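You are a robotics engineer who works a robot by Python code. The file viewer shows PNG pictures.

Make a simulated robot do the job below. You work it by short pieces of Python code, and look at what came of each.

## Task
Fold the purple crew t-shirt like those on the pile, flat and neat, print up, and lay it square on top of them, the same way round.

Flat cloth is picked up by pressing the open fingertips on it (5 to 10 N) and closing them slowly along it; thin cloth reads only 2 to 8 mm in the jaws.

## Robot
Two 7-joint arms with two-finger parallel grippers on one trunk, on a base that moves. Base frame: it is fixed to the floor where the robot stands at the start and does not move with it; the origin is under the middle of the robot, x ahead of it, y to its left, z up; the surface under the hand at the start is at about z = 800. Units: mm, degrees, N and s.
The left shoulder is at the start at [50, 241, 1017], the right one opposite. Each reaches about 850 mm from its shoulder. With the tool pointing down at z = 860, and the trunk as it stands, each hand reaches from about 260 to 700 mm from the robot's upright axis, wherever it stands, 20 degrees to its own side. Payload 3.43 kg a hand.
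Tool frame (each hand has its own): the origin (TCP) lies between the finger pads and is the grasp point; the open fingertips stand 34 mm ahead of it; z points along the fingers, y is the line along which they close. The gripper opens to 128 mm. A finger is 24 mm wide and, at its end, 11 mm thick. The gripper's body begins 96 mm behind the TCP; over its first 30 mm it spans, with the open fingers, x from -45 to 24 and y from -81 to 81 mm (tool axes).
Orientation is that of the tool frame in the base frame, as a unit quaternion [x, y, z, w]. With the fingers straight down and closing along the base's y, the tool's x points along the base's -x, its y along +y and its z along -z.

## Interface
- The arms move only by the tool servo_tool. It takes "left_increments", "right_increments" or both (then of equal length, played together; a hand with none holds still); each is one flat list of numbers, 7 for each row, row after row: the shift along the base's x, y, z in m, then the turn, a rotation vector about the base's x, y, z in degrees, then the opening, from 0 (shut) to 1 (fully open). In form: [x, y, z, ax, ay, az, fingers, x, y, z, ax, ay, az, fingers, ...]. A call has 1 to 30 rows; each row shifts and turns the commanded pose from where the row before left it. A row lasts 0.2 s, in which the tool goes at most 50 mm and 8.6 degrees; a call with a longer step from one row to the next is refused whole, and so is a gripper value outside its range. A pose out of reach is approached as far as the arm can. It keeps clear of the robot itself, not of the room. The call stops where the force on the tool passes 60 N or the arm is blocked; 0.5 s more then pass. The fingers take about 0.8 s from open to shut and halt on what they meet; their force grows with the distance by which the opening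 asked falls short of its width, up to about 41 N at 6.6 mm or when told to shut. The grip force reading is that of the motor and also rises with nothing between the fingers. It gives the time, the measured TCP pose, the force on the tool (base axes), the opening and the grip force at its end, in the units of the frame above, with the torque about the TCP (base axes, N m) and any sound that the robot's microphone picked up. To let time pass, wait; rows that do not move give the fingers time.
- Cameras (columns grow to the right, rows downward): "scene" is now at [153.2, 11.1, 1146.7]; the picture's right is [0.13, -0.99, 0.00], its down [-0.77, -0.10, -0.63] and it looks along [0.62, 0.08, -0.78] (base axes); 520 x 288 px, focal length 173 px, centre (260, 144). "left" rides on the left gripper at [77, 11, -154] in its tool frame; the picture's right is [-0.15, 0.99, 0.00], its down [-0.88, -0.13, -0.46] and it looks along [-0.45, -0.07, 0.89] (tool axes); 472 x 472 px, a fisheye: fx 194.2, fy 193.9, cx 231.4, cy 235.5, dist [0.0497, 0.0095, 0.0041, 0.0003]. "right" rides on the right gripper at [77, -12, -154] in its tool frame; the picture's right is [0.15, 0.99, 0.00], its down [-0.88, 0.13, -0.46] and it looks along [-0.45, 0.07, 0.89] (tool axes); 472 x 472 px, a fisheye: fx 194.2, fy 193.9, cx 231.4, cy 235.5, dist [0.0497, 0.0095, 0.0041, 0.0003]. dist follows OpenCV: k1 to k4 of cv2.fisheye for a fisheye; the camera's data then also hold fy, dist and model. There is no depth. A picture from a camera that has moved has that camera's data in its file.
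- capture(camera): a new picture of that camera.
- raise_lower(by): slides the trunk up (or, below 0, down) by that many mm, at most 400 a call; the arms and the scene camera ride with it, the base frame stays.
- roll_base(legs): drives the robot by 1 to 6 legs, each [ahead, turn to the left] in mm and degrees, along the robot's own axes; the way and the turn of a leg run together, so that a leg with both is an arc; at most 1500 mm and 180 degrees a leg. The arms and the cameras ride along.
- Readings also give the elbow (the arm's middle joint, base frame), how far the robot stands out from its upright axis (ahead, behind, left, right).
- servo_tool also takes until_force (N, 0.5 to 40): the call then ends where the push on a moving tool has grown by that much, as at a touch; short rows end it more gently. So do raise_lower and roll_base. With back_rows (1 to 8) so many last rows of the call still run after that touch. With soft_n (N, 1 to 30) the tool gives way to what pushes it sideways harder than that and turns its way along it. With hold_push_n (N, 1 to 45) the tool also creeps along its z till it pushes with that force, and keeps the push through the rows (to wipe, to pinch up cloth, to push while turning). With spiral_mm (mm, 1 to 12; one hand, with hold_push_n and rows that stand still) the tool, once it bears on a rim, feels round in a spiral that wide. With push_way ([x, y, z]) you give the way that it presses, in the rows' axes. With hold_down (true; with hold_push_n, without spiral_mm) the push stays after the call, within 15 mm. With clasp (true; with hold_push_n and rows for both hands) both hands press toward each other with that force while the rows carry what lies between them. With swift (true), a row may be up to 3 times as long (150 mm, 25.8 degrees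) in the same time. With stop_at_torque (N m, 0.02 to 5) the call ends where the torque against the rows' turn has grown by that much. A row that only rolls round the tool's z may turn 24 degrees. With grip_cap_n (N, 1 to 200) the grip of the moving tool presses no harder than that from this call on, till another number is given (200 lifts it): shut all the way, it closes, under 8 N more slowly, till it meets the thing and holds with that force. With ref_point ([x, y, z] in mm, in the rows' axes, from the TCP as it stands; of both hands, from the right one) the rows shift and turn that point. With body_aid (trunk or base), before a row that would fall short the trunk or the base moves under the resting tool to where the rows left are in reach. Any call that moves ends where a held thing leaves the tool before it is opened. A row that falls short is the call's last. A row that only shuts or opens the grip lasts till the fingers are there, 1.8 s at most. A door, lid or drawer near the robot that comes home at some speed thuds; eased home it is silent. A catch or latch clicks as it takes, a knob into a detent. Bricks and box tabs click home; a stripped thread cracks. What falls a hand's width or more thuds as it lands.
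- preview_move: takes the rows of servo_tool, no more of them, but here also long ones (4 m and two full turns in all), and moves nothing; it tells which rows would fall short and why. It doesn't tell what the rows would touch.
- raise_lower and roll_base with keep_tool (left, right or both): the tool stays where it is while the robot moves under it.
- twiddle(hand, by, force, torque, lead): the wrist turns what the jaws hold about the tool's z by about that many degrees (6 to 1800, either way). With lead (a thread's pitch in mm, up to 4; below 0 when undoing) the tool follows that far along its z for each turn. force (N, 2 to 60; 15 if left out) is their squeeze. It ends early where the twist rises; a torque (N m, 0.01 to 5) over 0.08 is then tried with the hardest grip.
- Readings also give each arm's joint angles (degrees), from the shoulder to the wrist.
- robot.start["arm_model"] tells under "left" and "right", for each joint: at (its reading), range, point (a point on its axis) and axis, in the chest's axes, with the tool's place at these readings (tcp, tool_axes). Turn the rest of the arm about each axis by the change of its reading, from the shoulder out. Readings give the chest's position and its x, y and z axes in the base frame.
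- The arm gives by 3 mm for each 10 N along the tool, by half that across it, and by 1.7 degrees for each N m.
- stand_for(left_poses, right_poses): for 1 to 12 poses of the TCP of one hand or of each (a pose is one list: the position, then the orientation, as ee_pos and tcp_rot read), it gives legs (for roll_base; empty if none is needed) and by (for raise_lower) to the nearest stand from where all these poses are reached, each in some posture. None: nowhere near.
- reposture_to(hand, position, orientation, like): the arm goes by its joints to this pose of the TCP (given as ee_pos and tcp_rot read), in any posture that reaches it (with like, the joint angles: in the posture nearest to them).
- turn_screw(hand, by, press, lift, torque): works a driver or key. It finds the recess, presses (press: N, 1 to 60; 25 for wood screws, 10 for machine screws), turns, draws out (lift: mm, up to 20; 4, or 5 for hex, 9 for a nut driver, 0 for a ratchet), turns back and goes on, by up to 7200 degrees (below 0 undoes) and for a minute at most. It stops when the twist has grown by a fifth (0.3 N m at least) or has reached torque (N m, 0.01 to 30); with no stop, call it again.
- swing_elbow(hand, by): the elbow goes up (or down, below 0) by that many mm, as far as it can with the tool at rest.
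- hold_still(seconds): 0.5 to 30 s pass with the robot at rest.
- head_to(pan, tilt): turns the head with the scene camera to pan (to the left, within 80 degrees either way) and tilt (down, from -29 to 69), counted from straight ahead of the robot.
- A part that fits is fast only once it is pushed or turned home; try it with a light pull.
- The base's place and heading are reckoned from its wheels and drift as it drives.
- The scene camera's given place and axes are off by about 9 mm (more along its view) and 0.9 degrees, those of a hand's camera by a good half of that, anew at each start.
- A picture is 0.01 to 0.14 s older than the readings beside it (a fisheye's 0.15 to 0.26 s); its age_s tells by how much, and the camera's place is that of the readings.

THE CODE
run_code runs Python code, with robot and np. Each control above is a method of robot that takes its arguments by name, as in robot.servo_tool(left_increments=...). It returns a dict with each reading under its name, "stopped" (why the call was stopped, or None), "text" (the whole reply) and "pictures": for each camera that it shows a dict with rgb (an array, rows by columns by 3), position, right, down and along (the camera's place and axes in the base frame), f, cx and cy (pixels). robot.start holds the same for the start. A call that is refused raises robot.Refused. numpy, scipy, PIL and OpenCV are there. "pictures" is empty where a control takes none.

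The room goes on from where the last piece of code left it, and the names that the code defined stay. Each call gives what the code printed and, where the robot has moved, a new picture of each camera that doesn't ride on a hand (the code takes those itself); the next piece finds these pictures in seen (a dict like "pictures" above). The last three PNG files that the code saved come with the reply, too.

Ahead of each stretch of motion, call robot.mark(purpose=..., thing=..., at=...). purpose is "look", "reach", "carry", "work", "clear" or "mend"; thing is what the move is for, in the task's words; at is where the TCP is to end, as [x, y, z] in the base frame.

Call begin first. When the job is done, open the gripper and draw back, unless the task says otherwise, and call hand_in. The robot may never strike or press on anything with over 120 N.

Request:
begin()

```text
The code runs in /workdir/runs/start0.
time: 0.0
left_ee_pos: [379.6, 223.5, 1123.2]
left_tcp_rot: [-0.001, 1.0, -0.001, 0.0]
left_wrist_force: [0.0, 0.0, 0.0]
left_torque: [0.0, 0.0, 0.0]
left_finger_gap: 128.0
left_grasp_force: 0.0
left_joint angles: [160.0, 33.2, -127.5, 85.5, 142.8, -105.1, 40.1]
left_elbow: [153.0, 398.0, 1265.0]
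right_ee_pos: [425.8, -113.5, 1036.7]
right_tcp_rot: [0.001, 1.0, 0.0, 0.001]
right_wrist_force: [0.0, 0.0, 0.0]
right_torque: [0.0, 0.0, 0.0]
right_finger_gap: 128.0
right_grasp_force: 0.1
right_joint angles: [135.3, 25.3, -105.9, 86.5, -50.2, 97.9, -121.7]
right_elbow: [257.0, -356.0, 1218.0]
trunk travel left (down, up): [-189.0, 212.0]
robot x, y, heading: [-0.7, -0.2, -0.3]
stands out: [470.0, 280.0, 470.0, 420.0]
chest position: [0.0, -0.0, 1017.4]
chest axes: [[1.0, 0.0, 0.0], [0.0, 1.0, 0.0], [0.0, 0.0, 1.0]]
head pan, tilt: [7.6, 51.1]
at 0 s; pictures: scene
```

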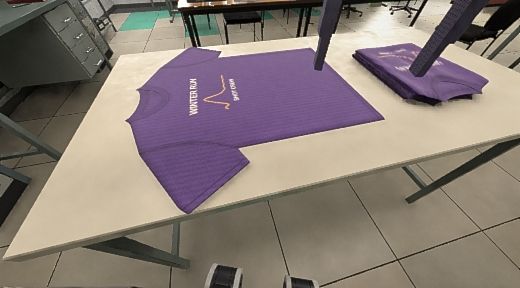

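```python
import numpy as np, cv2, json
from PIL import Image
print(robot.start.keys())
for k,v in robot.start.items():
    if k not in('pictures','text'): print(k, v)
def save(p,name,scale=1):
    im=Image.fromarray(p['rgb'])
    if scale!=1: im=im.resize((int(im.width*scale),int(im.height*scale)),Image.LANCZOS)
    im.save(name)
P={}
for c in ['scene','left','right']:
    r=robot.capture(camera=c)
    p=r['pictures'][c]; P[c]=p
    print(c,{k:v for k,v in p.items() if k!='rgb'})
    save(p,c+'.png',3 if c=='scene' else 2)
```

```text
dict_keys(['stopped', 'text', 'time', 'left_ee_pos', 'left_tcp_rot', 'left_wrist_force', 'left_torque', 'left_finger_gap', 'left_grasp_force', 'left_joint angles', 'left_elbow', 'right_ee_pos', 'right_tcp_rot', 'right_wrist_force', 'right_torque', 'right_finger_gap', 'right_grasp_force', 'right_joint angles', 'right_elbow', 'trunk travel left (down, up)', 'robot x, y, heading', 'stands out', 'chest position', 'chest axes', 'head pan, tilt', 'pictures', 'arm_model'])
stopped None
time 0.0
left_ee_pos [379.6, 223.5, 1123.2]
left_tcp_rot [-0.001, 1.0, -0.001, 0.0]
left_wrist_force [0.0, 0.0, 0.0]
left_torque [0.0, 0.0, 0.0]
left_finger_gap 128.0
left_grasp_force 0.0
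left_joint angles [160.0, 33.2, -127.5, 85.5, 142.8, -105.1, 40.1]
left_elbow [153.0, 398.0, 1265.0]
right_ee_pos [425.8, -113.5, 1036.7]
right_tcp_rot [0.001, 1.0, 0.0, 0.001]
right_wrist_force [0.0, 0.0, 0.0]
right_torque [0.0, 0.0, 0.0]
right_finger_gap 128.0
right_grasp_force 0.1
right_joint angles [135.3, 25.3, -105.9, 86.5, -50.2, 97.9, -121.7]
right_elbow [257.0, -356.0, 1218.0]
trunk travel left (down, up) [-189.0, 212.0]
robot x, y, heading [-0.7, -0.2, -0.3]
stands out [470.0, 280.0, 470.0, 420.0]
chest position [0.0, -0.0, 1017.4]
chest axes [[1.0, 0.0, 0.0], [0.0, 1.0, 0.0], [0.0, 0.0, 1.0]]
head pan, tilt [7.6, 51.1]
arm_model {'left': {'at': [160.04, 33.2, -127.46, 85.49, 142.82, -105.14, 40.05], 'range': [[-66.0, 170.0], [-23.0, 147.0], [-147.0, 147.0], [2.0, 144.0], [-164.0, 164.0], [-115.0, 115.0], [-172.0, 172.0]], 'point': [[50.0, 176.8, 0.0], [50.0, 241.2, 0.0], [76.6, 292.1, 73.1], [152.9, 397.6, 247.8], [228.6, 350.1, 288.4], [379.6, 223.8, 341.8], [379.6, 223.7, 286.8]], 'axis': [[0.0, -1.0, 0.0], [-0.9399, 0.0, 0.3414], [-0.2856, -0.5475, -0.7865], [0.6325, 0.5089, -0.5839], [-0.7402, 0.6192, -0.2621], [-0.6418, -0.7668, 0.001], [-0.0001, 0.0014, 1.0]], 'slides': [False, False, False, False, False, False, False], 'tcp': [379.6, 223.5, 105.8], 'tool_axes': [[-1.0, -0.0021, -0.0001], [-0.0021, 1.0, -0.0014], [0.0001, -0.0014, -1.0]]}, 'right': {'at': [135.28, 25.34, -105.91, 86.52, -50.17, 97.93, -121.75], 'range': [[-66.0, 170.0], [-23.0, 147.0], [-147.0, 147.0], [2.0, 144.0], [-164.0, 164.0], [-115.0, 115.0], [-172.0, 172.0]], 'point': [[50.0, -176.7, 0.0], [50.0, -241.1, 0.0], [109.1, -280.9, 59.7], [256.8, -356.4, 201.1], [319.1, -285.2, 227.1], [425.6, -113.5, 255.3], [425.6, -113.5, 200.3]], 'axis': [[0.0, -1.0, 0.0], [0.7106, 0.0, -0.7036], [0.6359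, -0.4279, 0.6422], [-0.6008, 0.2477, 0.76], [0.5221, 0.8416, 0.1384], [-0.8497, 0.5272, -0.0008], [0.0009, 0.0, -1.0]], 'slides': [False, False, False, False, False, False, False], 'tcp': [425.8, -113.6, 19.3], 'tool_axes': [[-1.0, 0.0012, -0.0009], [0.0012, 1.0, 0.0], [0.0009, 0.0, -1.0]]}}
scene {'position': array([ 153.2,   11.1, 1146.7]), 'right': array([ 0.1321, -0.9912,  0.    ]), 'down': array([-0.7718, -0.1029, -0.6275]), 'along': array([ 0.622 ,  0.0829, -0.7786]), 'f': 172.6, 'cx': 260.0, 'cy': 144.0, 'age_s': 0.046}
left {'position': array([ 302.2,  234.5, 1277.8]), 'right': array([ 0.1455,  0.9893, -0.0021]), 'down': array([ 0.881 , -0.1286,  0.4554]), 'along': array([ 0.4502, -0.0681, -0.8903]), 'f': 194.2, 'cx': 231.4, 'cy': 235.5, 'fy': 193.9, 'dist': array([0.0497, 0.0095, 0.0041, 0.0003]), 'model': 'fisheye', 'age_s': 0.184}
right {'position': array([ 349.3, -125.2, 1190.5]), 'right': array([-1.437e-01,  9.896e-01, -7.000e-04]), 'down': array([0.8808, 0.1281, 0.456 ]), 'along': array([ 0.4513,  0.0649, -0.89  ]), 'f': 194.2, 'cx': 231.4, 'cy': 235.5, 'fy': 193.9, 'dist': array([0.0497, 0.0095, 0.0041, 0.0003]), 'model': 'fisheye', 'age_s': 0.213}
at 0 s; pictures: scene.png, left.png, right.png
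```

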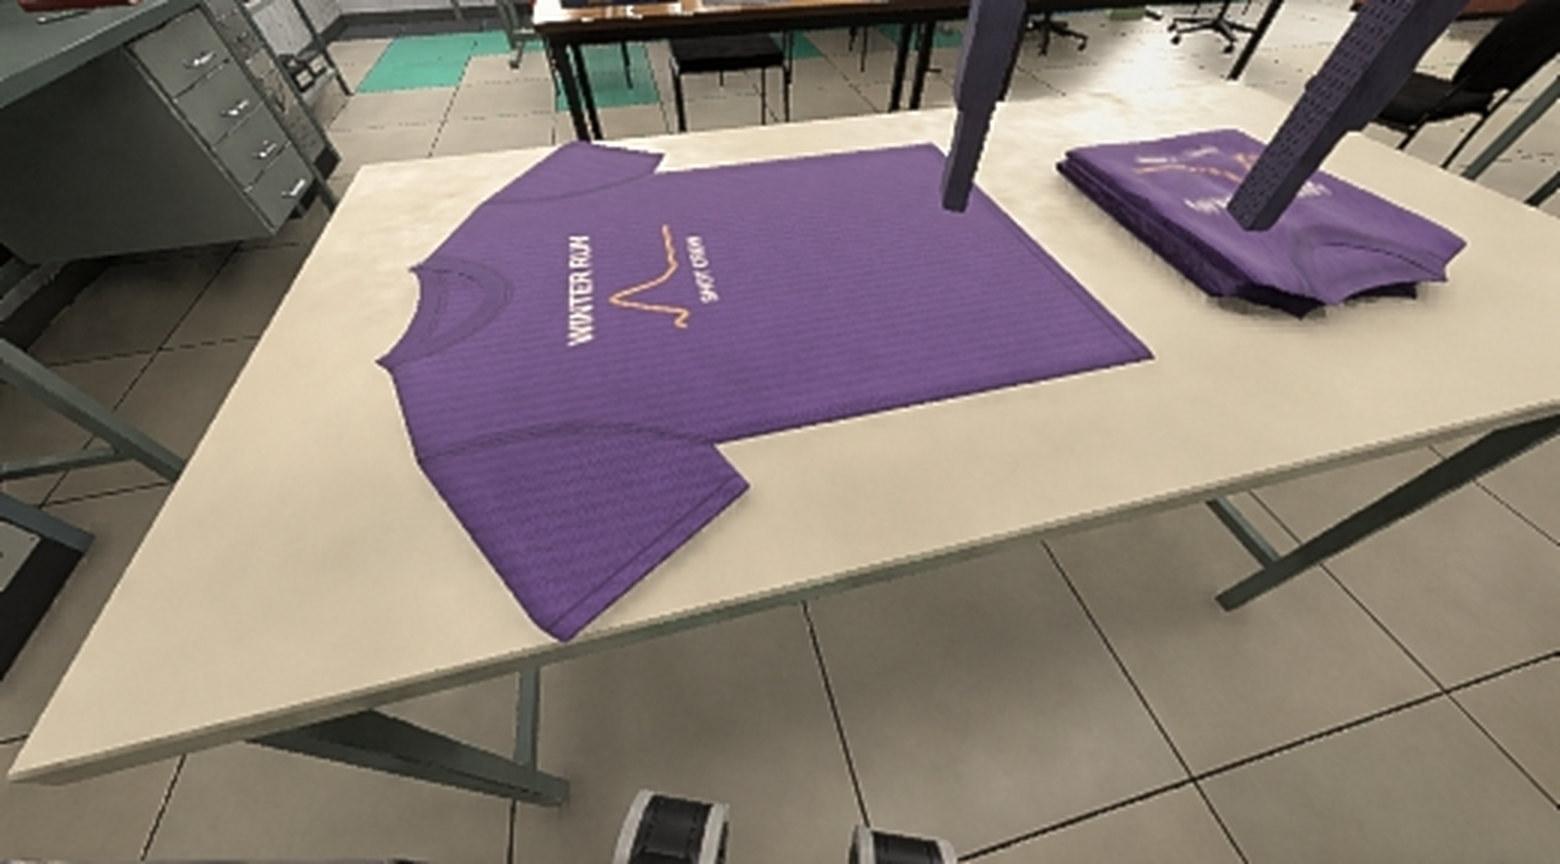

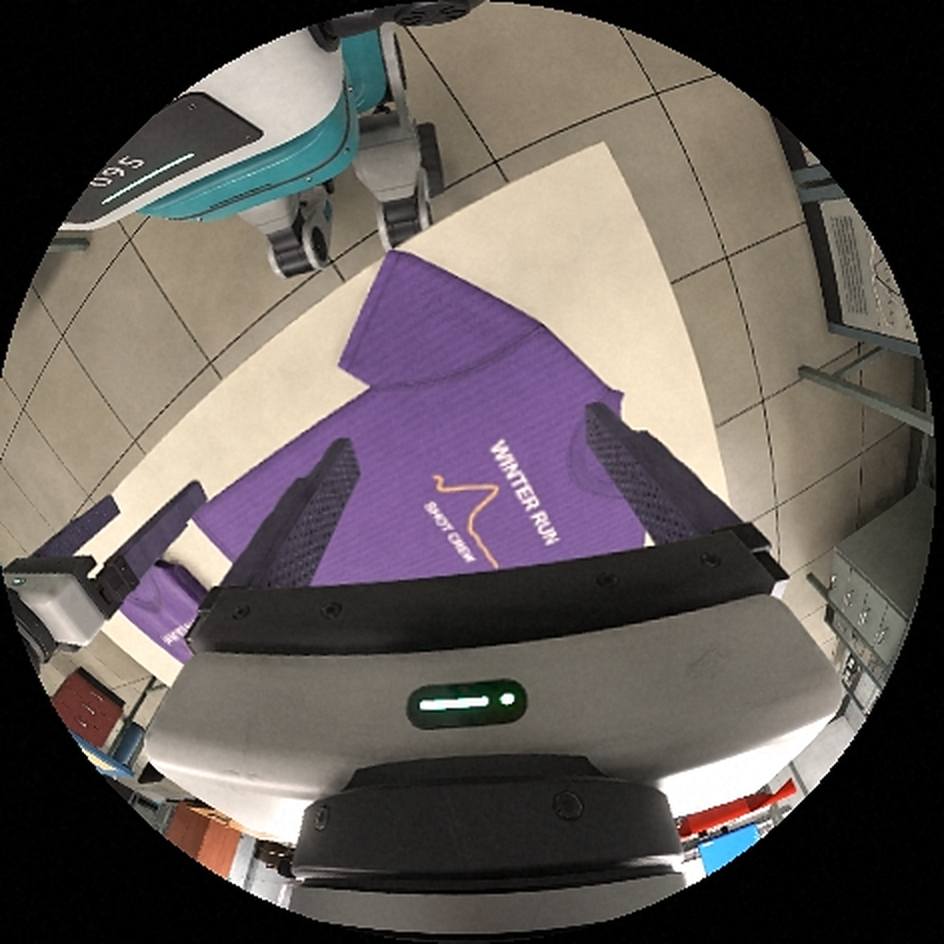

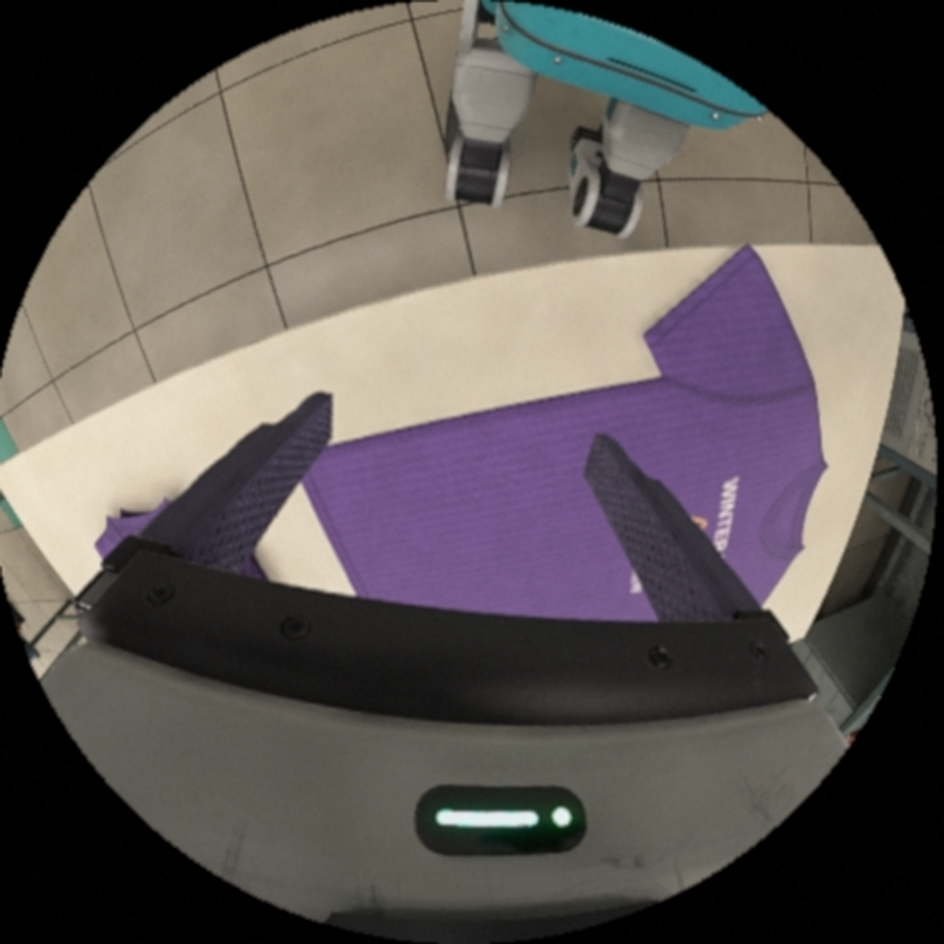

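```python
def proj(p,X):
    X=np.asarray(X,float); d=X-p['position']
    x=d@p['right']; y=d@p['down']; z=d@p['along']
    if p.get('model')=='fisheye':
        r=np.hypot(x,y); th=np.arctan2(r,z); k=p['dist']
        td=th*(1+k[0]*th**2+k[1]*th**4+k[2]*th**6+k[3]*th**8)
        s=td/np.maximum(r,1e-9)
        return np.stack([p['f']*x*s+p['cx'],p['fy']*y*s+p['cy']],-1)
    z=np.where(z>1,z,np.nan)
    return np.stack([p['f']*x/z+p['cx'],p['f']*y/z+p['cy']],-1)
def ray(p,u,v):
    x=(u-p['cx'])/p['f']; y=(v-p['cy'])/p.get('fy',p['f'])
    if p.get('model')=='fisheye':
        td=np.hypot(x,y); th=td; k=p['dist']
        for i in range(30): th=td/(1+k[0]*th**2+k[1]*th**4+k[2]*th**6+k[3]*th**8)
        s=np.sin(th)/max(td,1e-9); d=x*s*p['right']+y*s*p['down']+np.cos(th)*p['along']
    else: d=x*p['right']+y*p['down']+p['along']
    return d/np.linalg.norm(d)
def hit(p,u,v,z=800):
    d=ray(p,u,v); t=(z-p['position'][2])/d[2]; return p['position']+t*d
def ortho(p,name=None,z=800,xr=(150,1100),yr=(-850,650),s=1.0,grid=100,pts=None):
    xs=np.arange(xr[1],xr[0],-1/s); ys=np.arange(yr[1],yr[0],-1/s)
    Y,X=np.meshgrid(ys,xs)
    uv=proj(p,np.stack([X,Y,np.full_like(X,z)],-1)).astype(np.float32)
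    uv=np.nan_to_num(uv,nan=-100)
    im=cv2.remap(p['rgb'],uv[...,0],uv[...,1],cv2.INTER_CUBIC)
    im=np.ascontiguousarray(im)
    if grid:
        ov=im.copy()
        for x in range(int(np.ceil(xr[0]/grid)*grid),int(xr[1]),grid):
            r=int((xr[1]-x)*s); cv2.line(ov,(0,r),(im.shape[1],r),(0,255,255),1); cv2.putText(im,str(x),(2,r-2),0,0.45,(255,0,0),1);cv2.putText(ov,str(x),(2,r-2),0,0.45,(255,0,0),1)
        for y in range(int(np.ceil(yr[0]/grid)*grid),int(yr[1]),grid):
            c=int((yr[1]-y)*s); cv2.line(ov,(c,0),(c,im.shape[0]),(0,255,255),1); cv2.putText(im,str(y),(c+2,12),0,0.45,(255,0,0),1);cv2.putText(ov,str(y),(c+2,12),0,0.45,(255,0,0),1)
        im=cv2.addWeighted(im,0.7,ov,0.3,0)
    if pts is not None:
        for q in pts: cv2.circle(im,(int((yr[1]-q[1])*s),int((xr[1]-q[0])*s)),3,(0,255,0),-1)
    if name: Image.fromarray(im).save(name)
    return im
P0=dict(P)
for c in P: ortho(P[c],'o_'+c+'.png')
```

```text
at 0 s; pictures: o_scene.png, o_left.png, o_right.png
```

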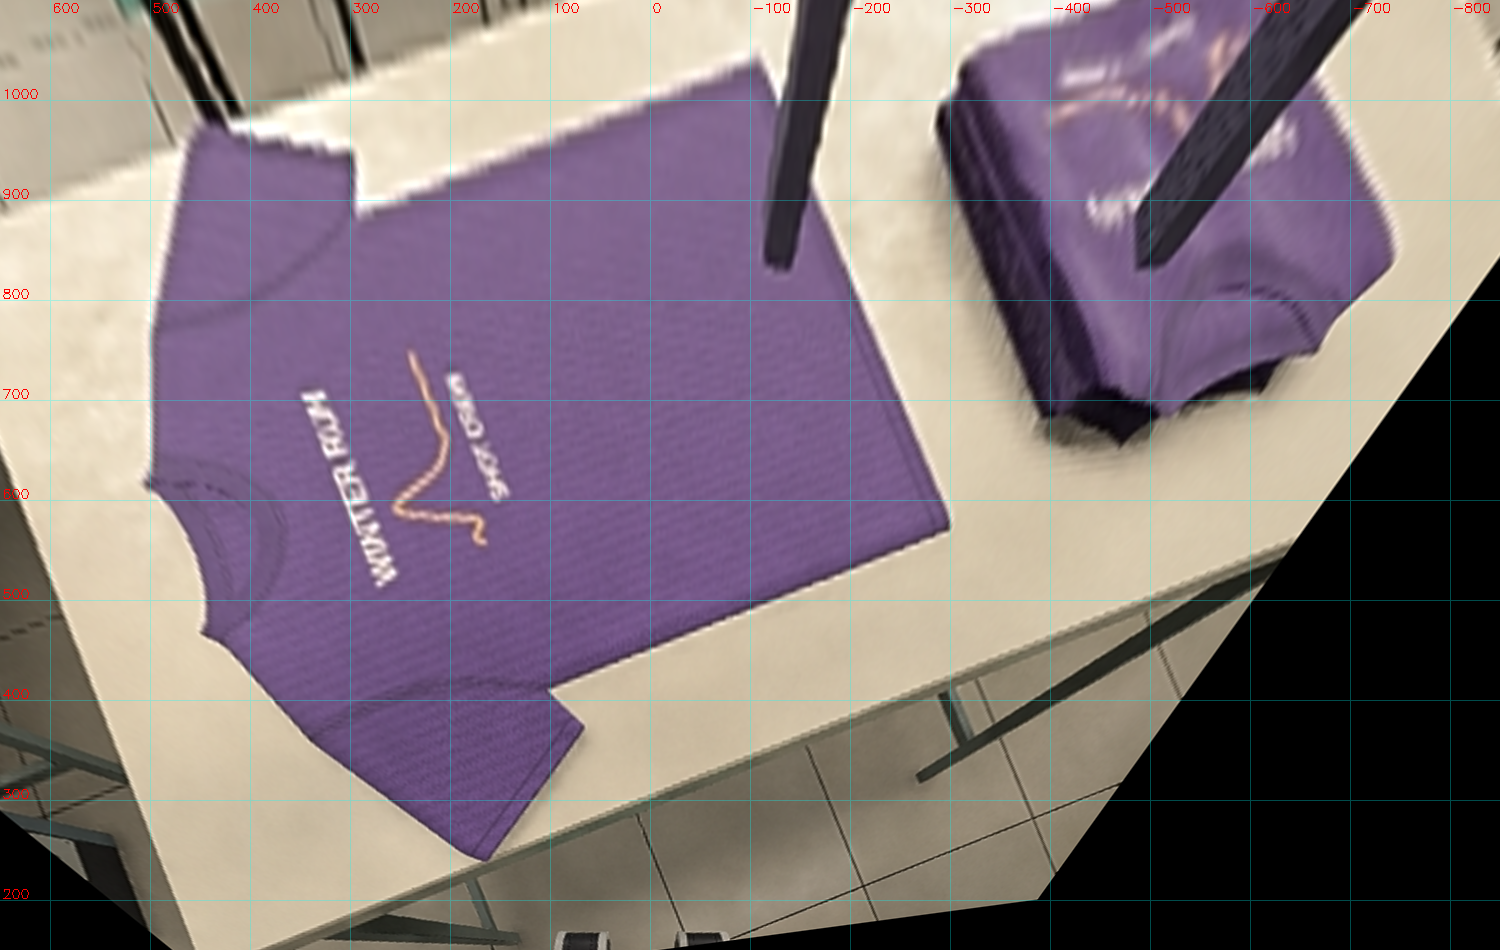

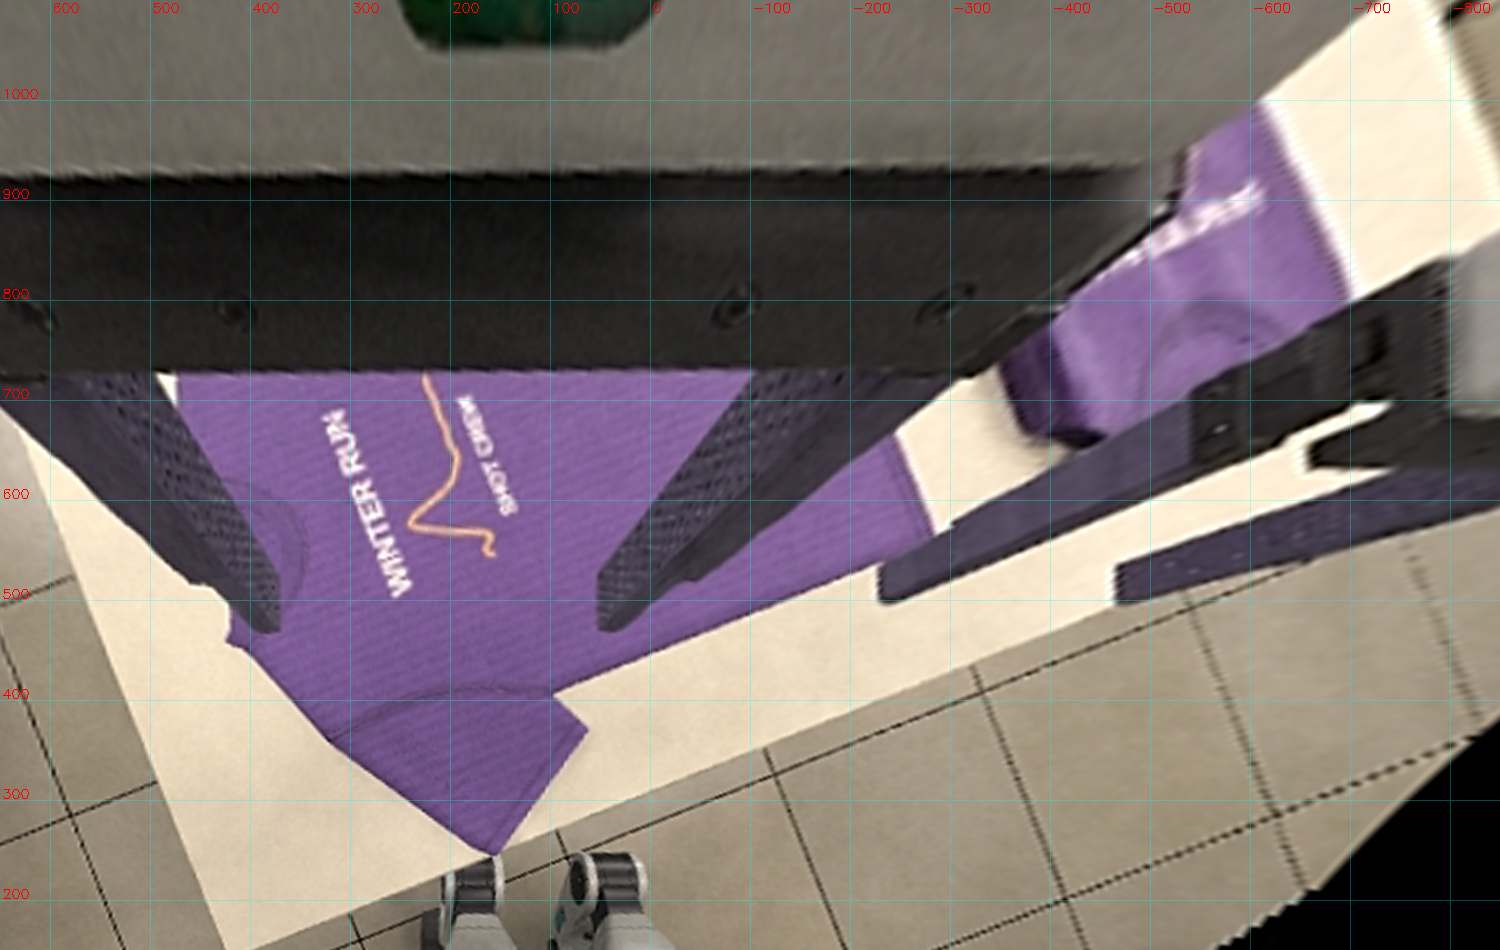

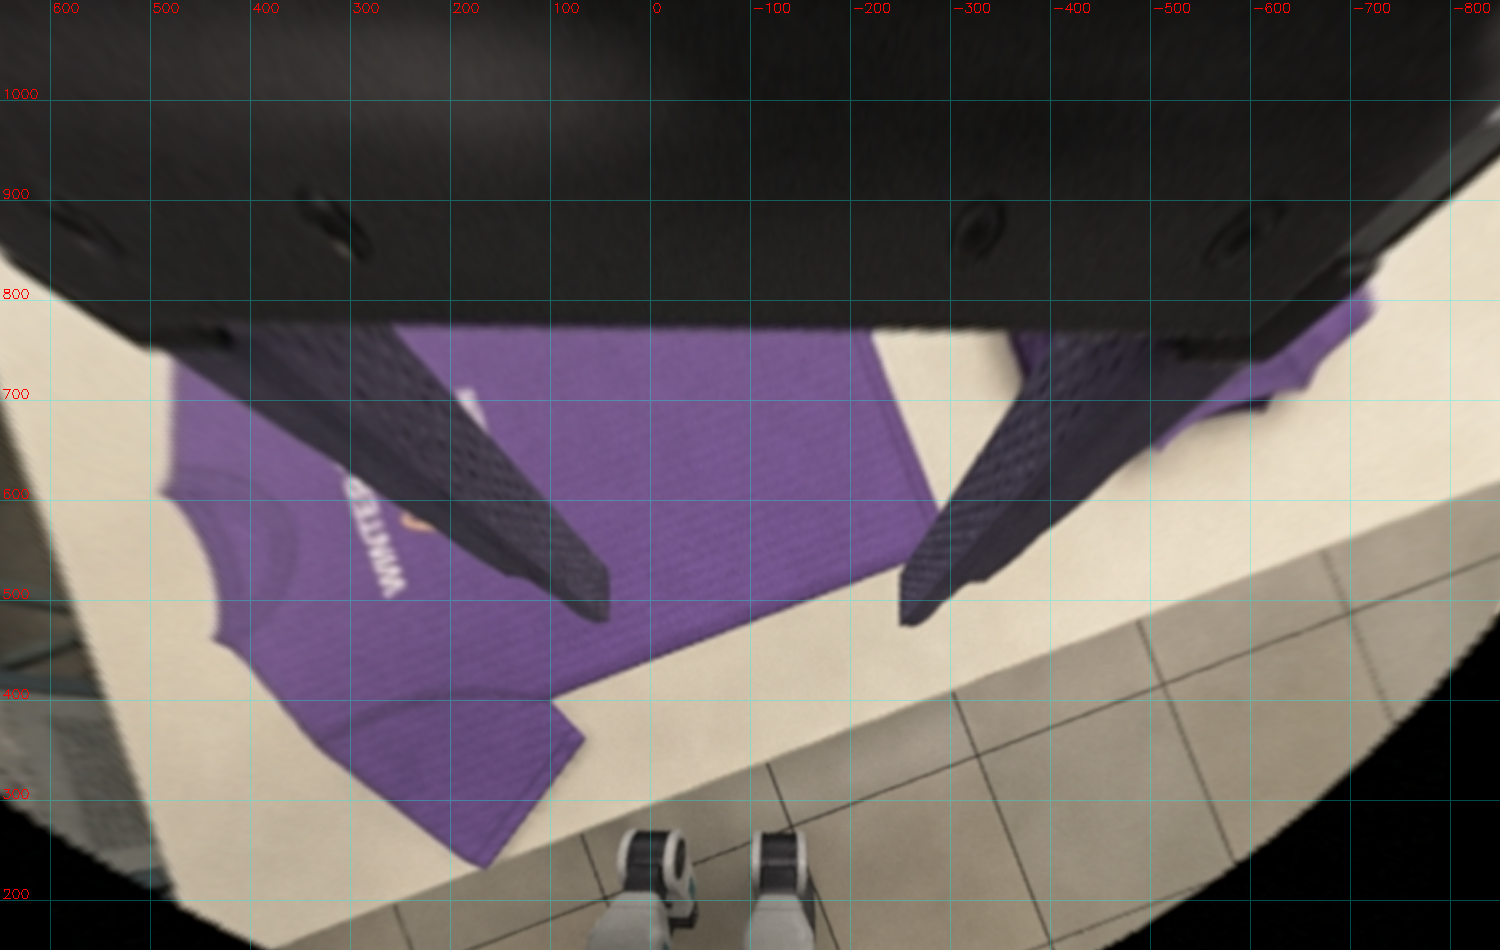

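```python
def inv_ortho(p,q,z=800): return proj(p,[q[0],q[1],z])
def tri(obs):
    A=np.zeros((3,3));b=np.zeros(3)
    for p,uv in obs:
        d=ray(p,*uv);M=np.eye(3)-np.outer(d,d);A+=M;b+=M@p['position']
    X=np.linalg.solve(A,b)
    return X,[np.linalg.norm(np.cross(X-p['position'],ray(p,*uv))).round(1) for p,uv in obs]
def oxy(c,r): return (1100-r,650-c)
L={'armpit':{'scene':(548,691),'left':(553,695),'right':(551,700)},
   'cuffin':{'scene':(584,728),'left':(589,730),'right':(585,739)},
   'cuffout':{'scene':(486,862),'left':(494,857),'right':(486,869)},
   'collar':{'scene':(202,634),'left':(226,642),'right':(212,639)},
   'peak':{'scene':(394,510),'left':(410,524),'right':(402,521)}}
for k,v in L.items():
    print(k,tri([(P0[c],inv_ortho(P0[c],oxy(*v[c]))) for c in v]))
s=P0['scene']
for n,uv in {'footL':(565/3,800/3),'footL2':(525/3,785/3),'footR':(1225/3,607/3),'footR2':(1275/3,575/3)}.items(): print(n,hit(s,*uv,z=0))
print('wheelR',tri([(P0['left'],(300/2,272/2)),(P0['right'],(477/2,202/2))]))
print('wheelL',tri([(P0['left'],(400/2,245/2)),(P0['right'],(607/2,230/2))]))
def crop(p,box,name,sc=6):
    im=Image.fromarray(p['rgb']).crop(box); im.resize((im.width*sc,im.height*sc),Image.BICUBIC).save(name)
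crop(s,(340,25,510,120),'a.png',8)
crop(P0['left'],(0,0,260,160),'b.png',5)
crop(s,(110,70,270,220),'c.png',7)
```

```text
armpit (array([402.10904641,  98.39183295, 806.22813487]), [np.float64(2.5), np.float64(1.6), np.float64(3.8)])
cuffin (array([365.25344716,  63.38492579, 808.26317074]), [np.float64(1.8), np.float64(3.6), np.float64(5.0)])
cuffout (array([237.84524059, 158.06978729, 809.10935143]), [np.float64(2.8), np.float64(6.2), np.float64(4.2)])
collar (array([453.79137691, 421.52917594, 814.40650679]), [np.float64(6.4), np.float64(3.0), np.float64(4.3)])
peak (array([571.07354404, 241.0590072 , 812.31739059]), [np.float64(5.1), np.float64(2.2), np.float64(4.0)])
footL [170.64737831 405.64295482   0.        ]
footL2 [182.46233174 487.20315068   0.        ]
footR [ 702.64302055 -919.19990978    0.        ]
footR2 [  797.85160024 -1064.73905742     0.        ]
wheelR (array([ 191.95148565, -121.15154308,  401.49506219]), [np.float64(7.5), np.float64(7.5)])
wheelL (array([196.32215282, 120.00416822, 446.62073609]), [np.float64(1.6), np.float64(1.6)])
at 0 s; pictures: a.png, b.png, c.png
```

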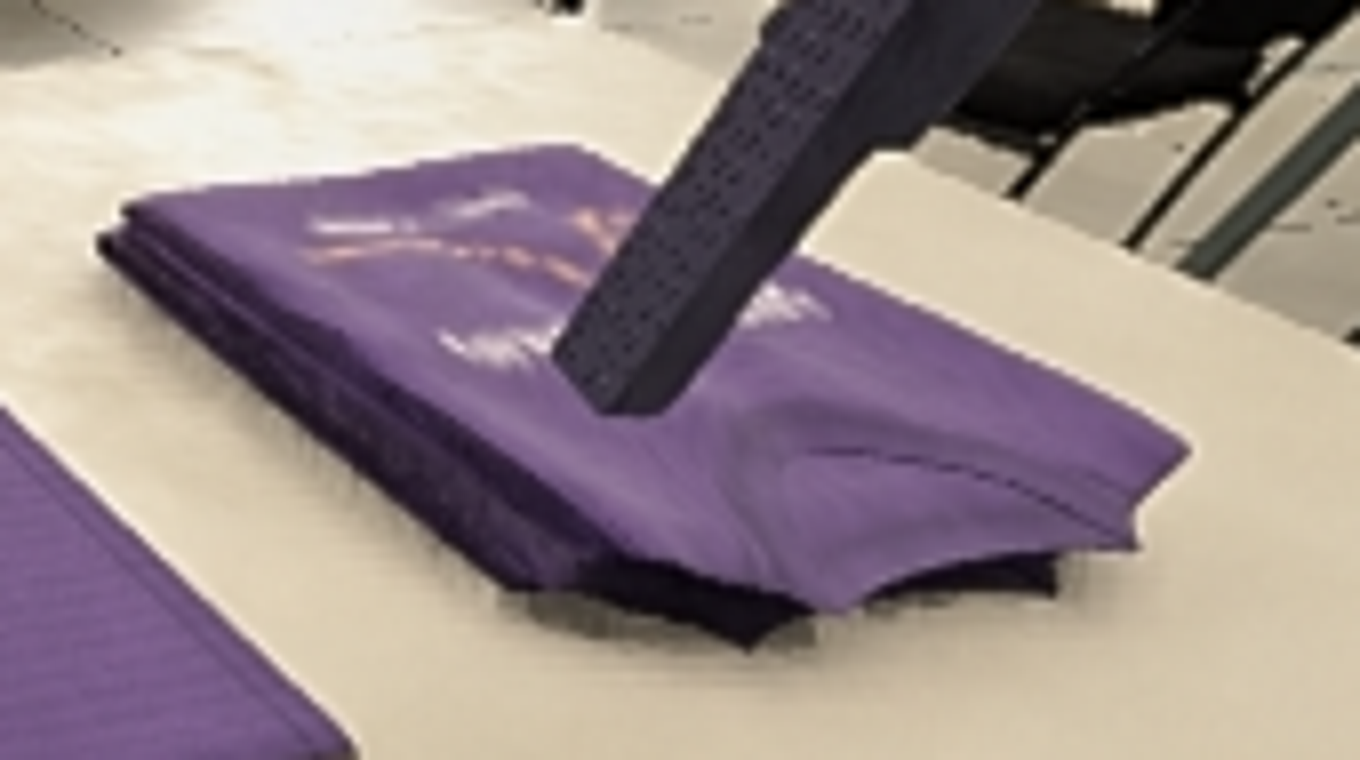

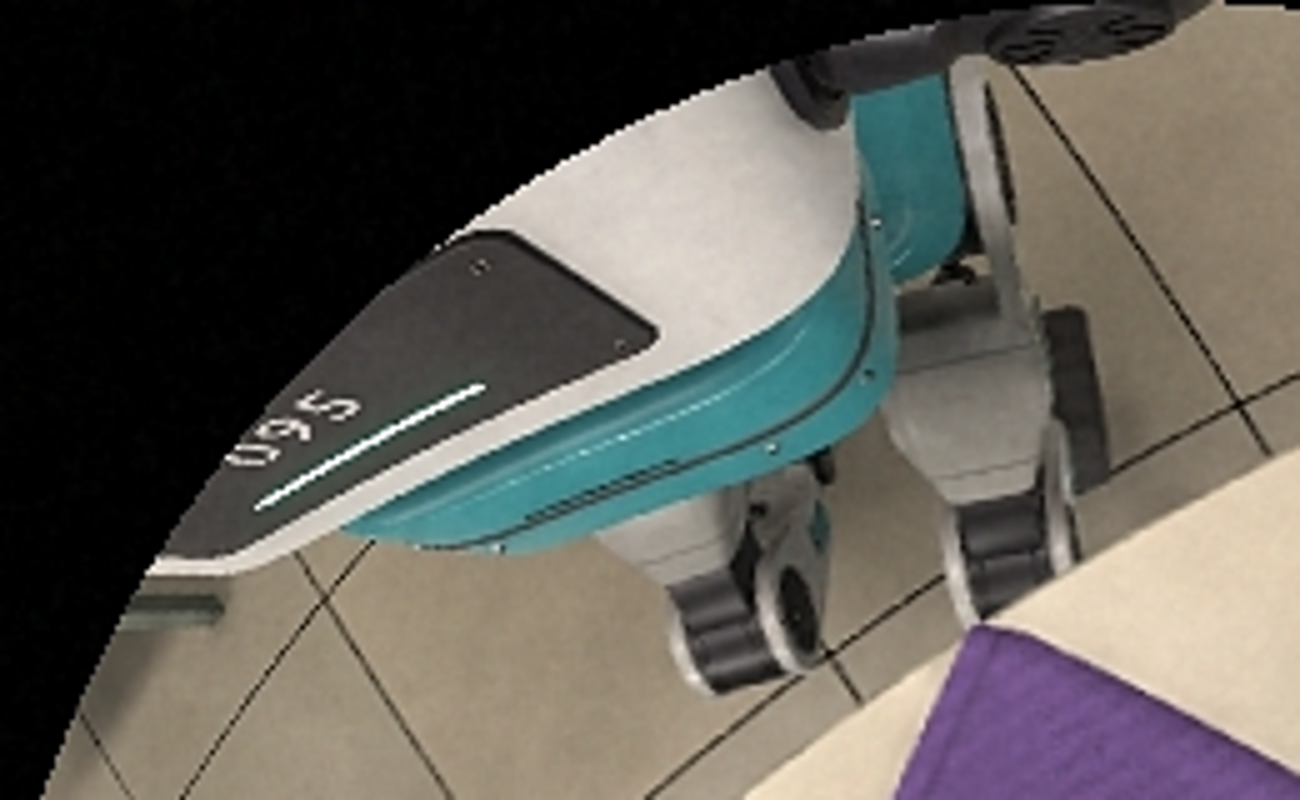

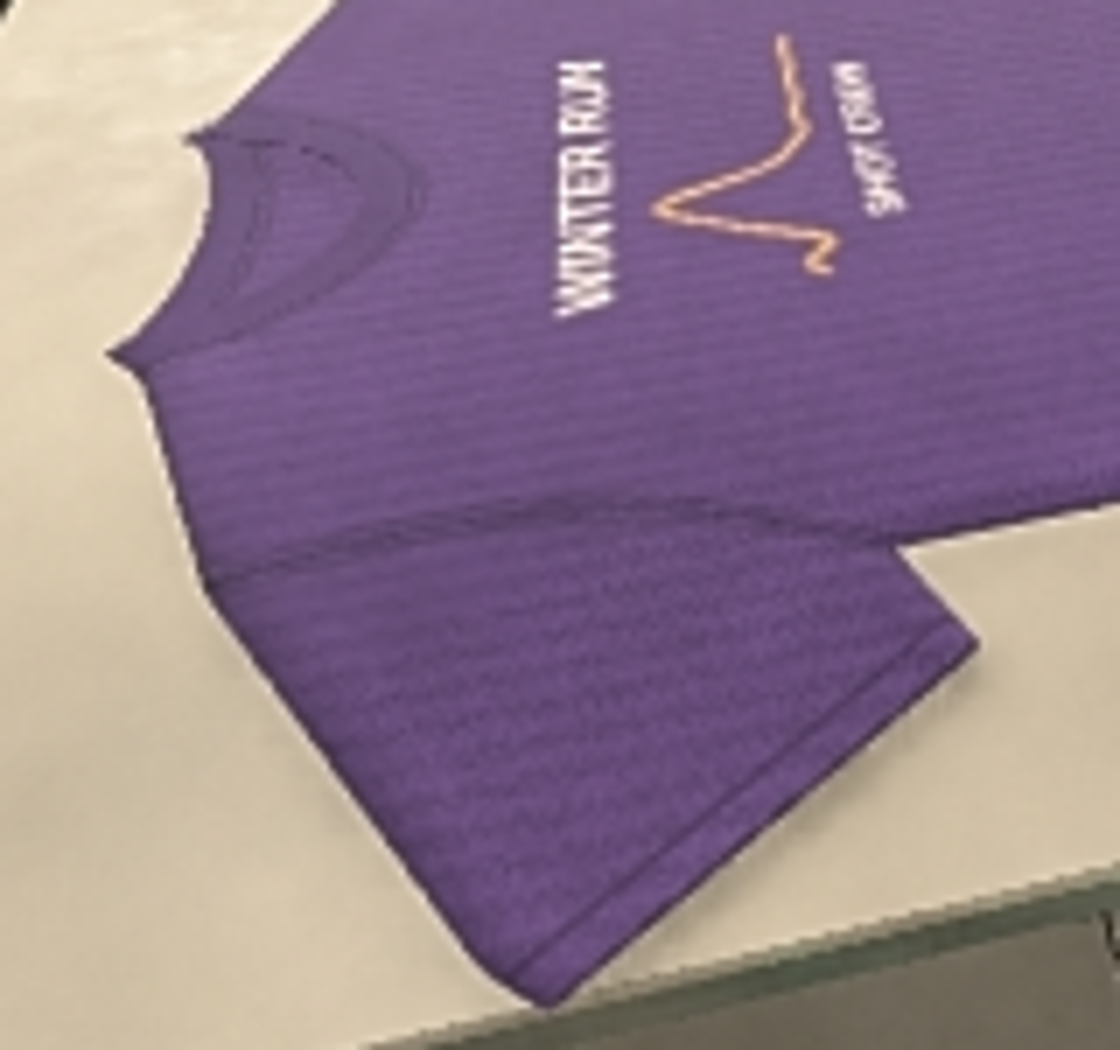

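```python
print('screwR',tri([(P0['left'],(502/5,548/5)),(P0['right'],(557/2,60/2))]))
print('screwL',tri([(P0['left'],(772/5,447/5)),(P0['right'],(716/2,115/2))]))
print('slotR',tri([(P0['left'],(525/5,521/5)),(P0['right'],(610/2,57/2))]))
print('slotL',tri([(P0['left'],(680/5,461/5)),(P0['right'],(694/2,90/2))]))
# table near edge in three cameras
for c,pp in {'scene':[(10/3,773/3),(800/3,577/3),(1550/3,402/3)],'left':[(606/2,142/2),(350/2,280/2),(150/2,438/2)],'right':[(880/2,246/2),(475/2,275/2),(10/2,460/2)]}.items():
    q=np.array([hit(P0[c],*uv,z=801) for uv in pp]); d=q[-1]-q[0]
    a=np.degrees(np.arctan2(d[0],-d[1])); print(c,q[:,:2].round(),a, q[:,:2]@[np.cos(np.radians(a)),np.sin(np.radians(a))])
crop(P0['left'],(150,110,330,290),'a.png',6)
crop(P0['right'],(300,110,440,300),'b.png',6)
```

```text
screwR (array([134.51947664, -72.27128628, 822.14674283]), [np.float64(11.3), np.float64(11.3)])
screwL (array([137.85394422,  81.82705941, 829.76420714]), [np.float64(9.1), np.float64(9.1)])
slotR (array([138.59063835, -34.86110668, 855.57856098]), [np.float64(10.9), np.float64(10.9)])
slotL (array([136.8944217 ,  45.15629773, 850.24138636]), [np.float64(10.3), np.float64(10.3)])
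scene [[ 129.  443.]
 [ 302.   17.]
 [ 555. -634.]] 21.580524384093145 [283.09889619 287.08741342 283.09889619]
left [[ 144.  424.]
 [ 271.  102.]
 [ 411. -292.]] 20.474334163515042 [283.37619921 289.60880891 283.37619921]
right [[ 151.  383.]
 [ 338. -115.]
 [ 641. -896.]] 20.970064165560526 [277.91523703 274.10825286 277.91523703]
at 0 s; pictures: a.png, b.png
```

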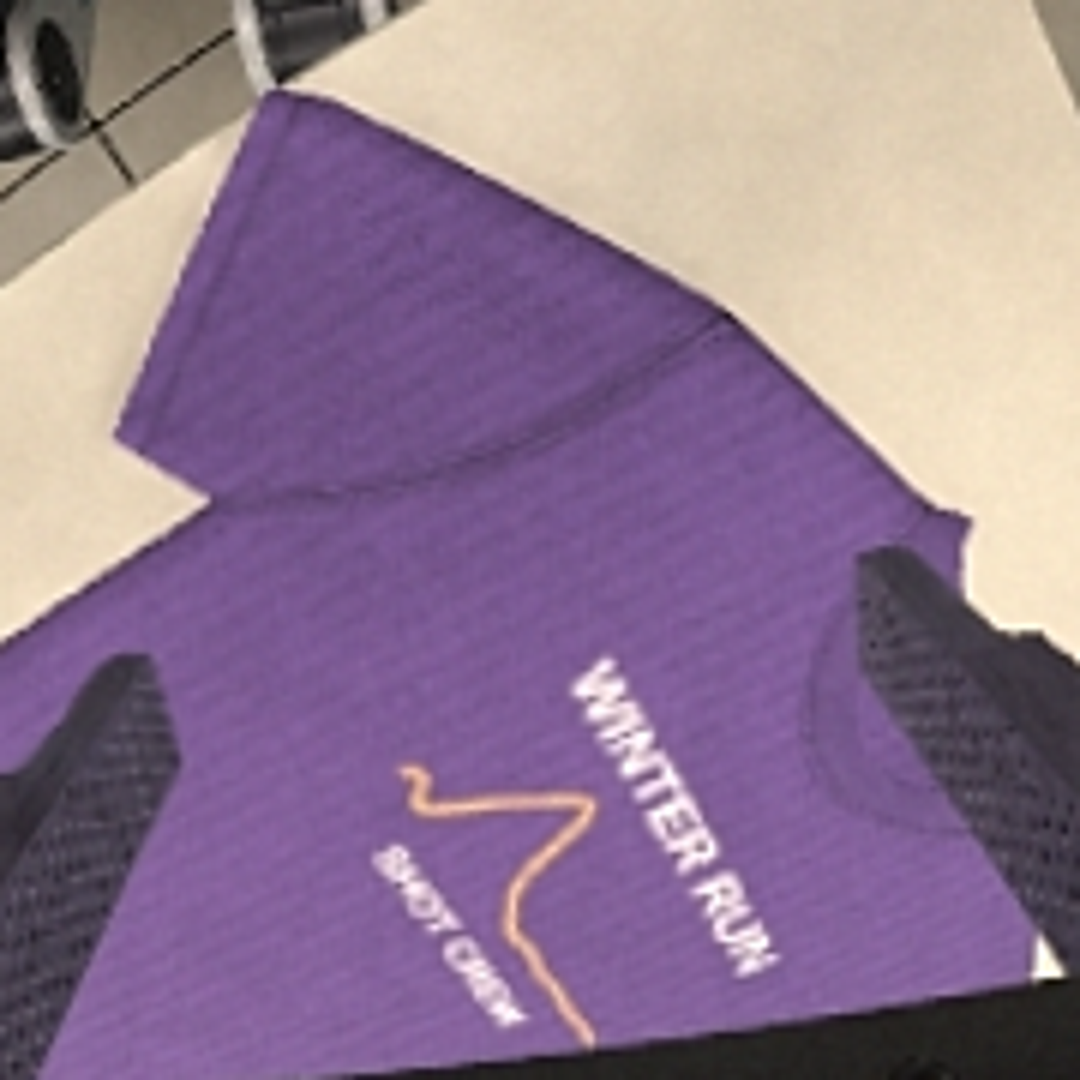

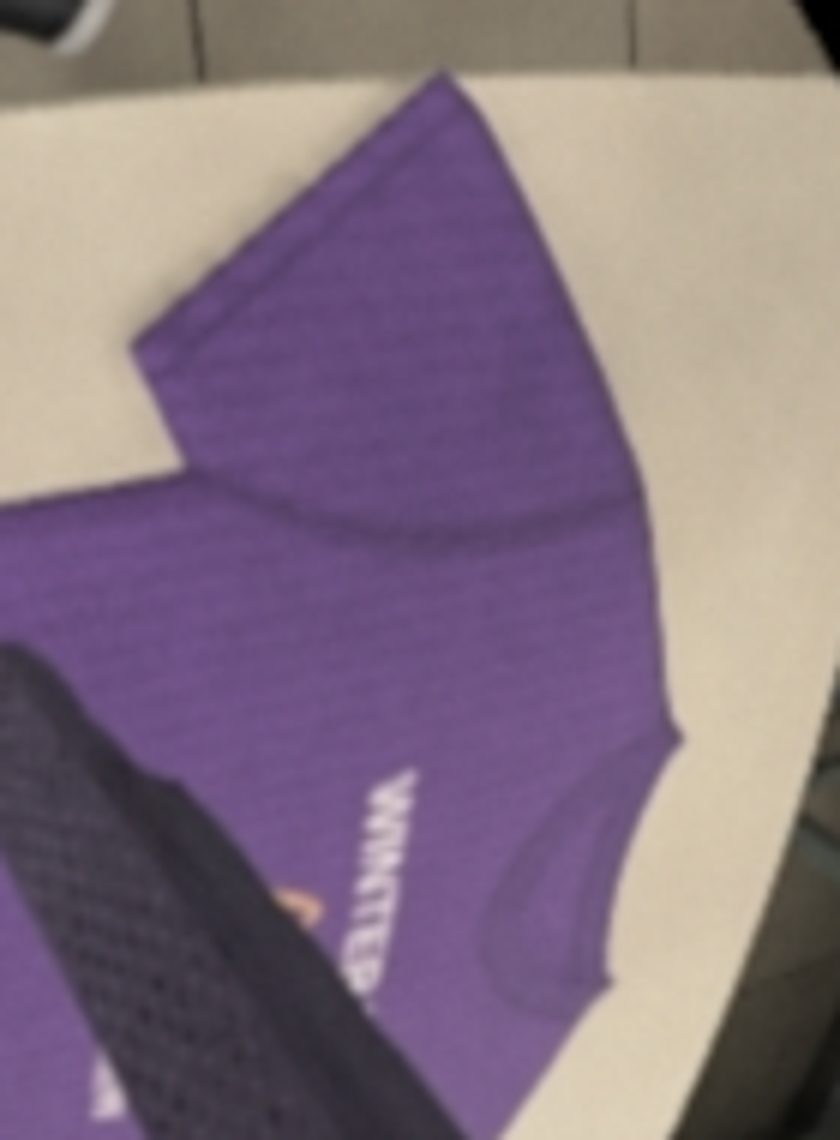

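```python
A=np.radians(21.2)
U=np.array([np.cos(A),np.sin(A),0]); V=np.array([-np.sin(A),np.cos(A),0]); Z=np.array([0,0,1.])
def T(u,v,z): return u*U+v*V+z*Z
def toT(X): X=np.asarray(X,float); return np.array([X@U,X@V,X[2]])
robot.mark(purpose='reach',thing='purple crew t-shirt',at=[250,360,1253])
r=robot.roll_base(legs=[[0,24]])
print(r['text'])
r=robot.raise_lower(by=130)
print(r['text'])
last=r
```

```text
time: 1.9
left_ee_pos: [253.2, 360.6, 1123.1]
left_tcp_rot: [-0.213, 0.977, -0.001, 0.0]
left_wrist_force: [0.9, 0.5, -2.3]
left_torque: [0.0, 0.36, 0.05]
left_finger_gap: 128.0
left_grasp_force: 0.0
left_joint angles: [159.9, 33.2, -127.3, 85.5, 142.8, -105.1, 40.1]
left_elbow: [-25.0, 425.0, 1265.0]
right_ee_pos: [434.5, 73.4, 1036.9]
right_tcp_rot: [-0.211, 0.977, 0.0, 0.001]
right_wrist_force: [0.5, 0.3, 1.2]
right_torque: [-0.07, 0.1, 0.1]
right_finger_gap: 128.0
right_grasp_force: 0.0
right_joint angles: [135.2, 25.3, -105.8, 86.5, -50.2, 98.0, -121.7]
right_elbow: [382.0, -218.0, 1218.0]
trunk travel left (down, up): [-189.0, 212.0]
robot x, y, heading: [1.8, 0.8, 24.8]
stands out: [470.0, 280.0, 470.0, 420.0]
chest position: [0.0, 0.1, 1017.4]
chest axes: [[0.9101, 0.4144, 0.0], [-0.4144, 0.9101, -0.0001], [-0.0001, 0.0001, 1.0]]
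head pan, tilt: [7.6, 51.1]
time: 4.1
left_ee_pos: [253.1, 360.7, 1252.9]
left_tcp_rot: [-0.214, 0.977, -0.001, 0.0]
left_wrist_force: [0.4, -0.7, -1.4]
left_torque: [0.15, 0.11, -0.11]
left_finger_gap: 128.0
left_grasp_force: 0.1
left_joint angles: [159.9, 33.2, -127.3, 85.5, 142.8, -105.2, 40.2]
left_elbow: [-25.0, 426.0, 1395.0]
right_ee_pos: [434.4, 73.5, 1166.1]
right_tcp_rot: [-0.211, 0.977, 0.0, 0.0]
right_wrist_force: [0.8, 1.5, -0.6]
right_torque: [-0.37, 0.09, 0.03]
right_finger_gap: 128.0
right_grasp_force: 0.1
right_joint angles: [135.3, 25.3, -106.0, 86.6, -50.1, 97.8, -121.7]
right_elbow: [381.0, -218.0, 1348.0]
trunk travel left (down, up): [-319.0, 82.0]
robot x, y, heading: [1.9, 0.7, 24.8]
stands out: [470.0, 280.0, 470.0, 420.0]
chest position: [0.1, 0.1, 1147.1]
chest axes: [[0.91, 0.4147, -0.0001], [-0.4147, 0.91, -0.0001], [0.0001, 0.0001, 1.0]]
head pan, tilt: [7.6, 51.1]
at 4 s; pictures: scene
```

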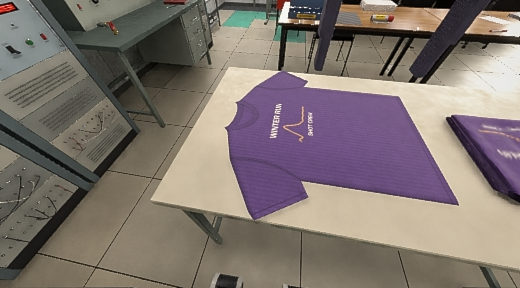

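```python
def pT(p):
    q=dict(p)
    for k in('position','right','down','along'): q[k]=toT(p[k])
    return q
def snap(cams=('scene','left','right')):
    return {c:pT(robot.capture(camera=c)['pictures'][c]) for c in cams}
S0={c:pT(P0[c]) for c in P0}
S1=snap()
robot.mark(purpose='look',thing='pile of folded t-shirts',at=[434,73,1166])
r=robot.head_to(pan=-22,tilt=50)
S2=snap(('scene',))
ortho(S2['scene'],'a.png',z=806,xr=(230,1130),yr=(-1050,450))
ortho(S1['scene'],'b.png',z=806,xr=(230,1130),yr=(-1050,450))
save(S2['scene'],'c.png',3)
```

```text
at 5 s; pictures: scene, a.png, b.png, c.png
```

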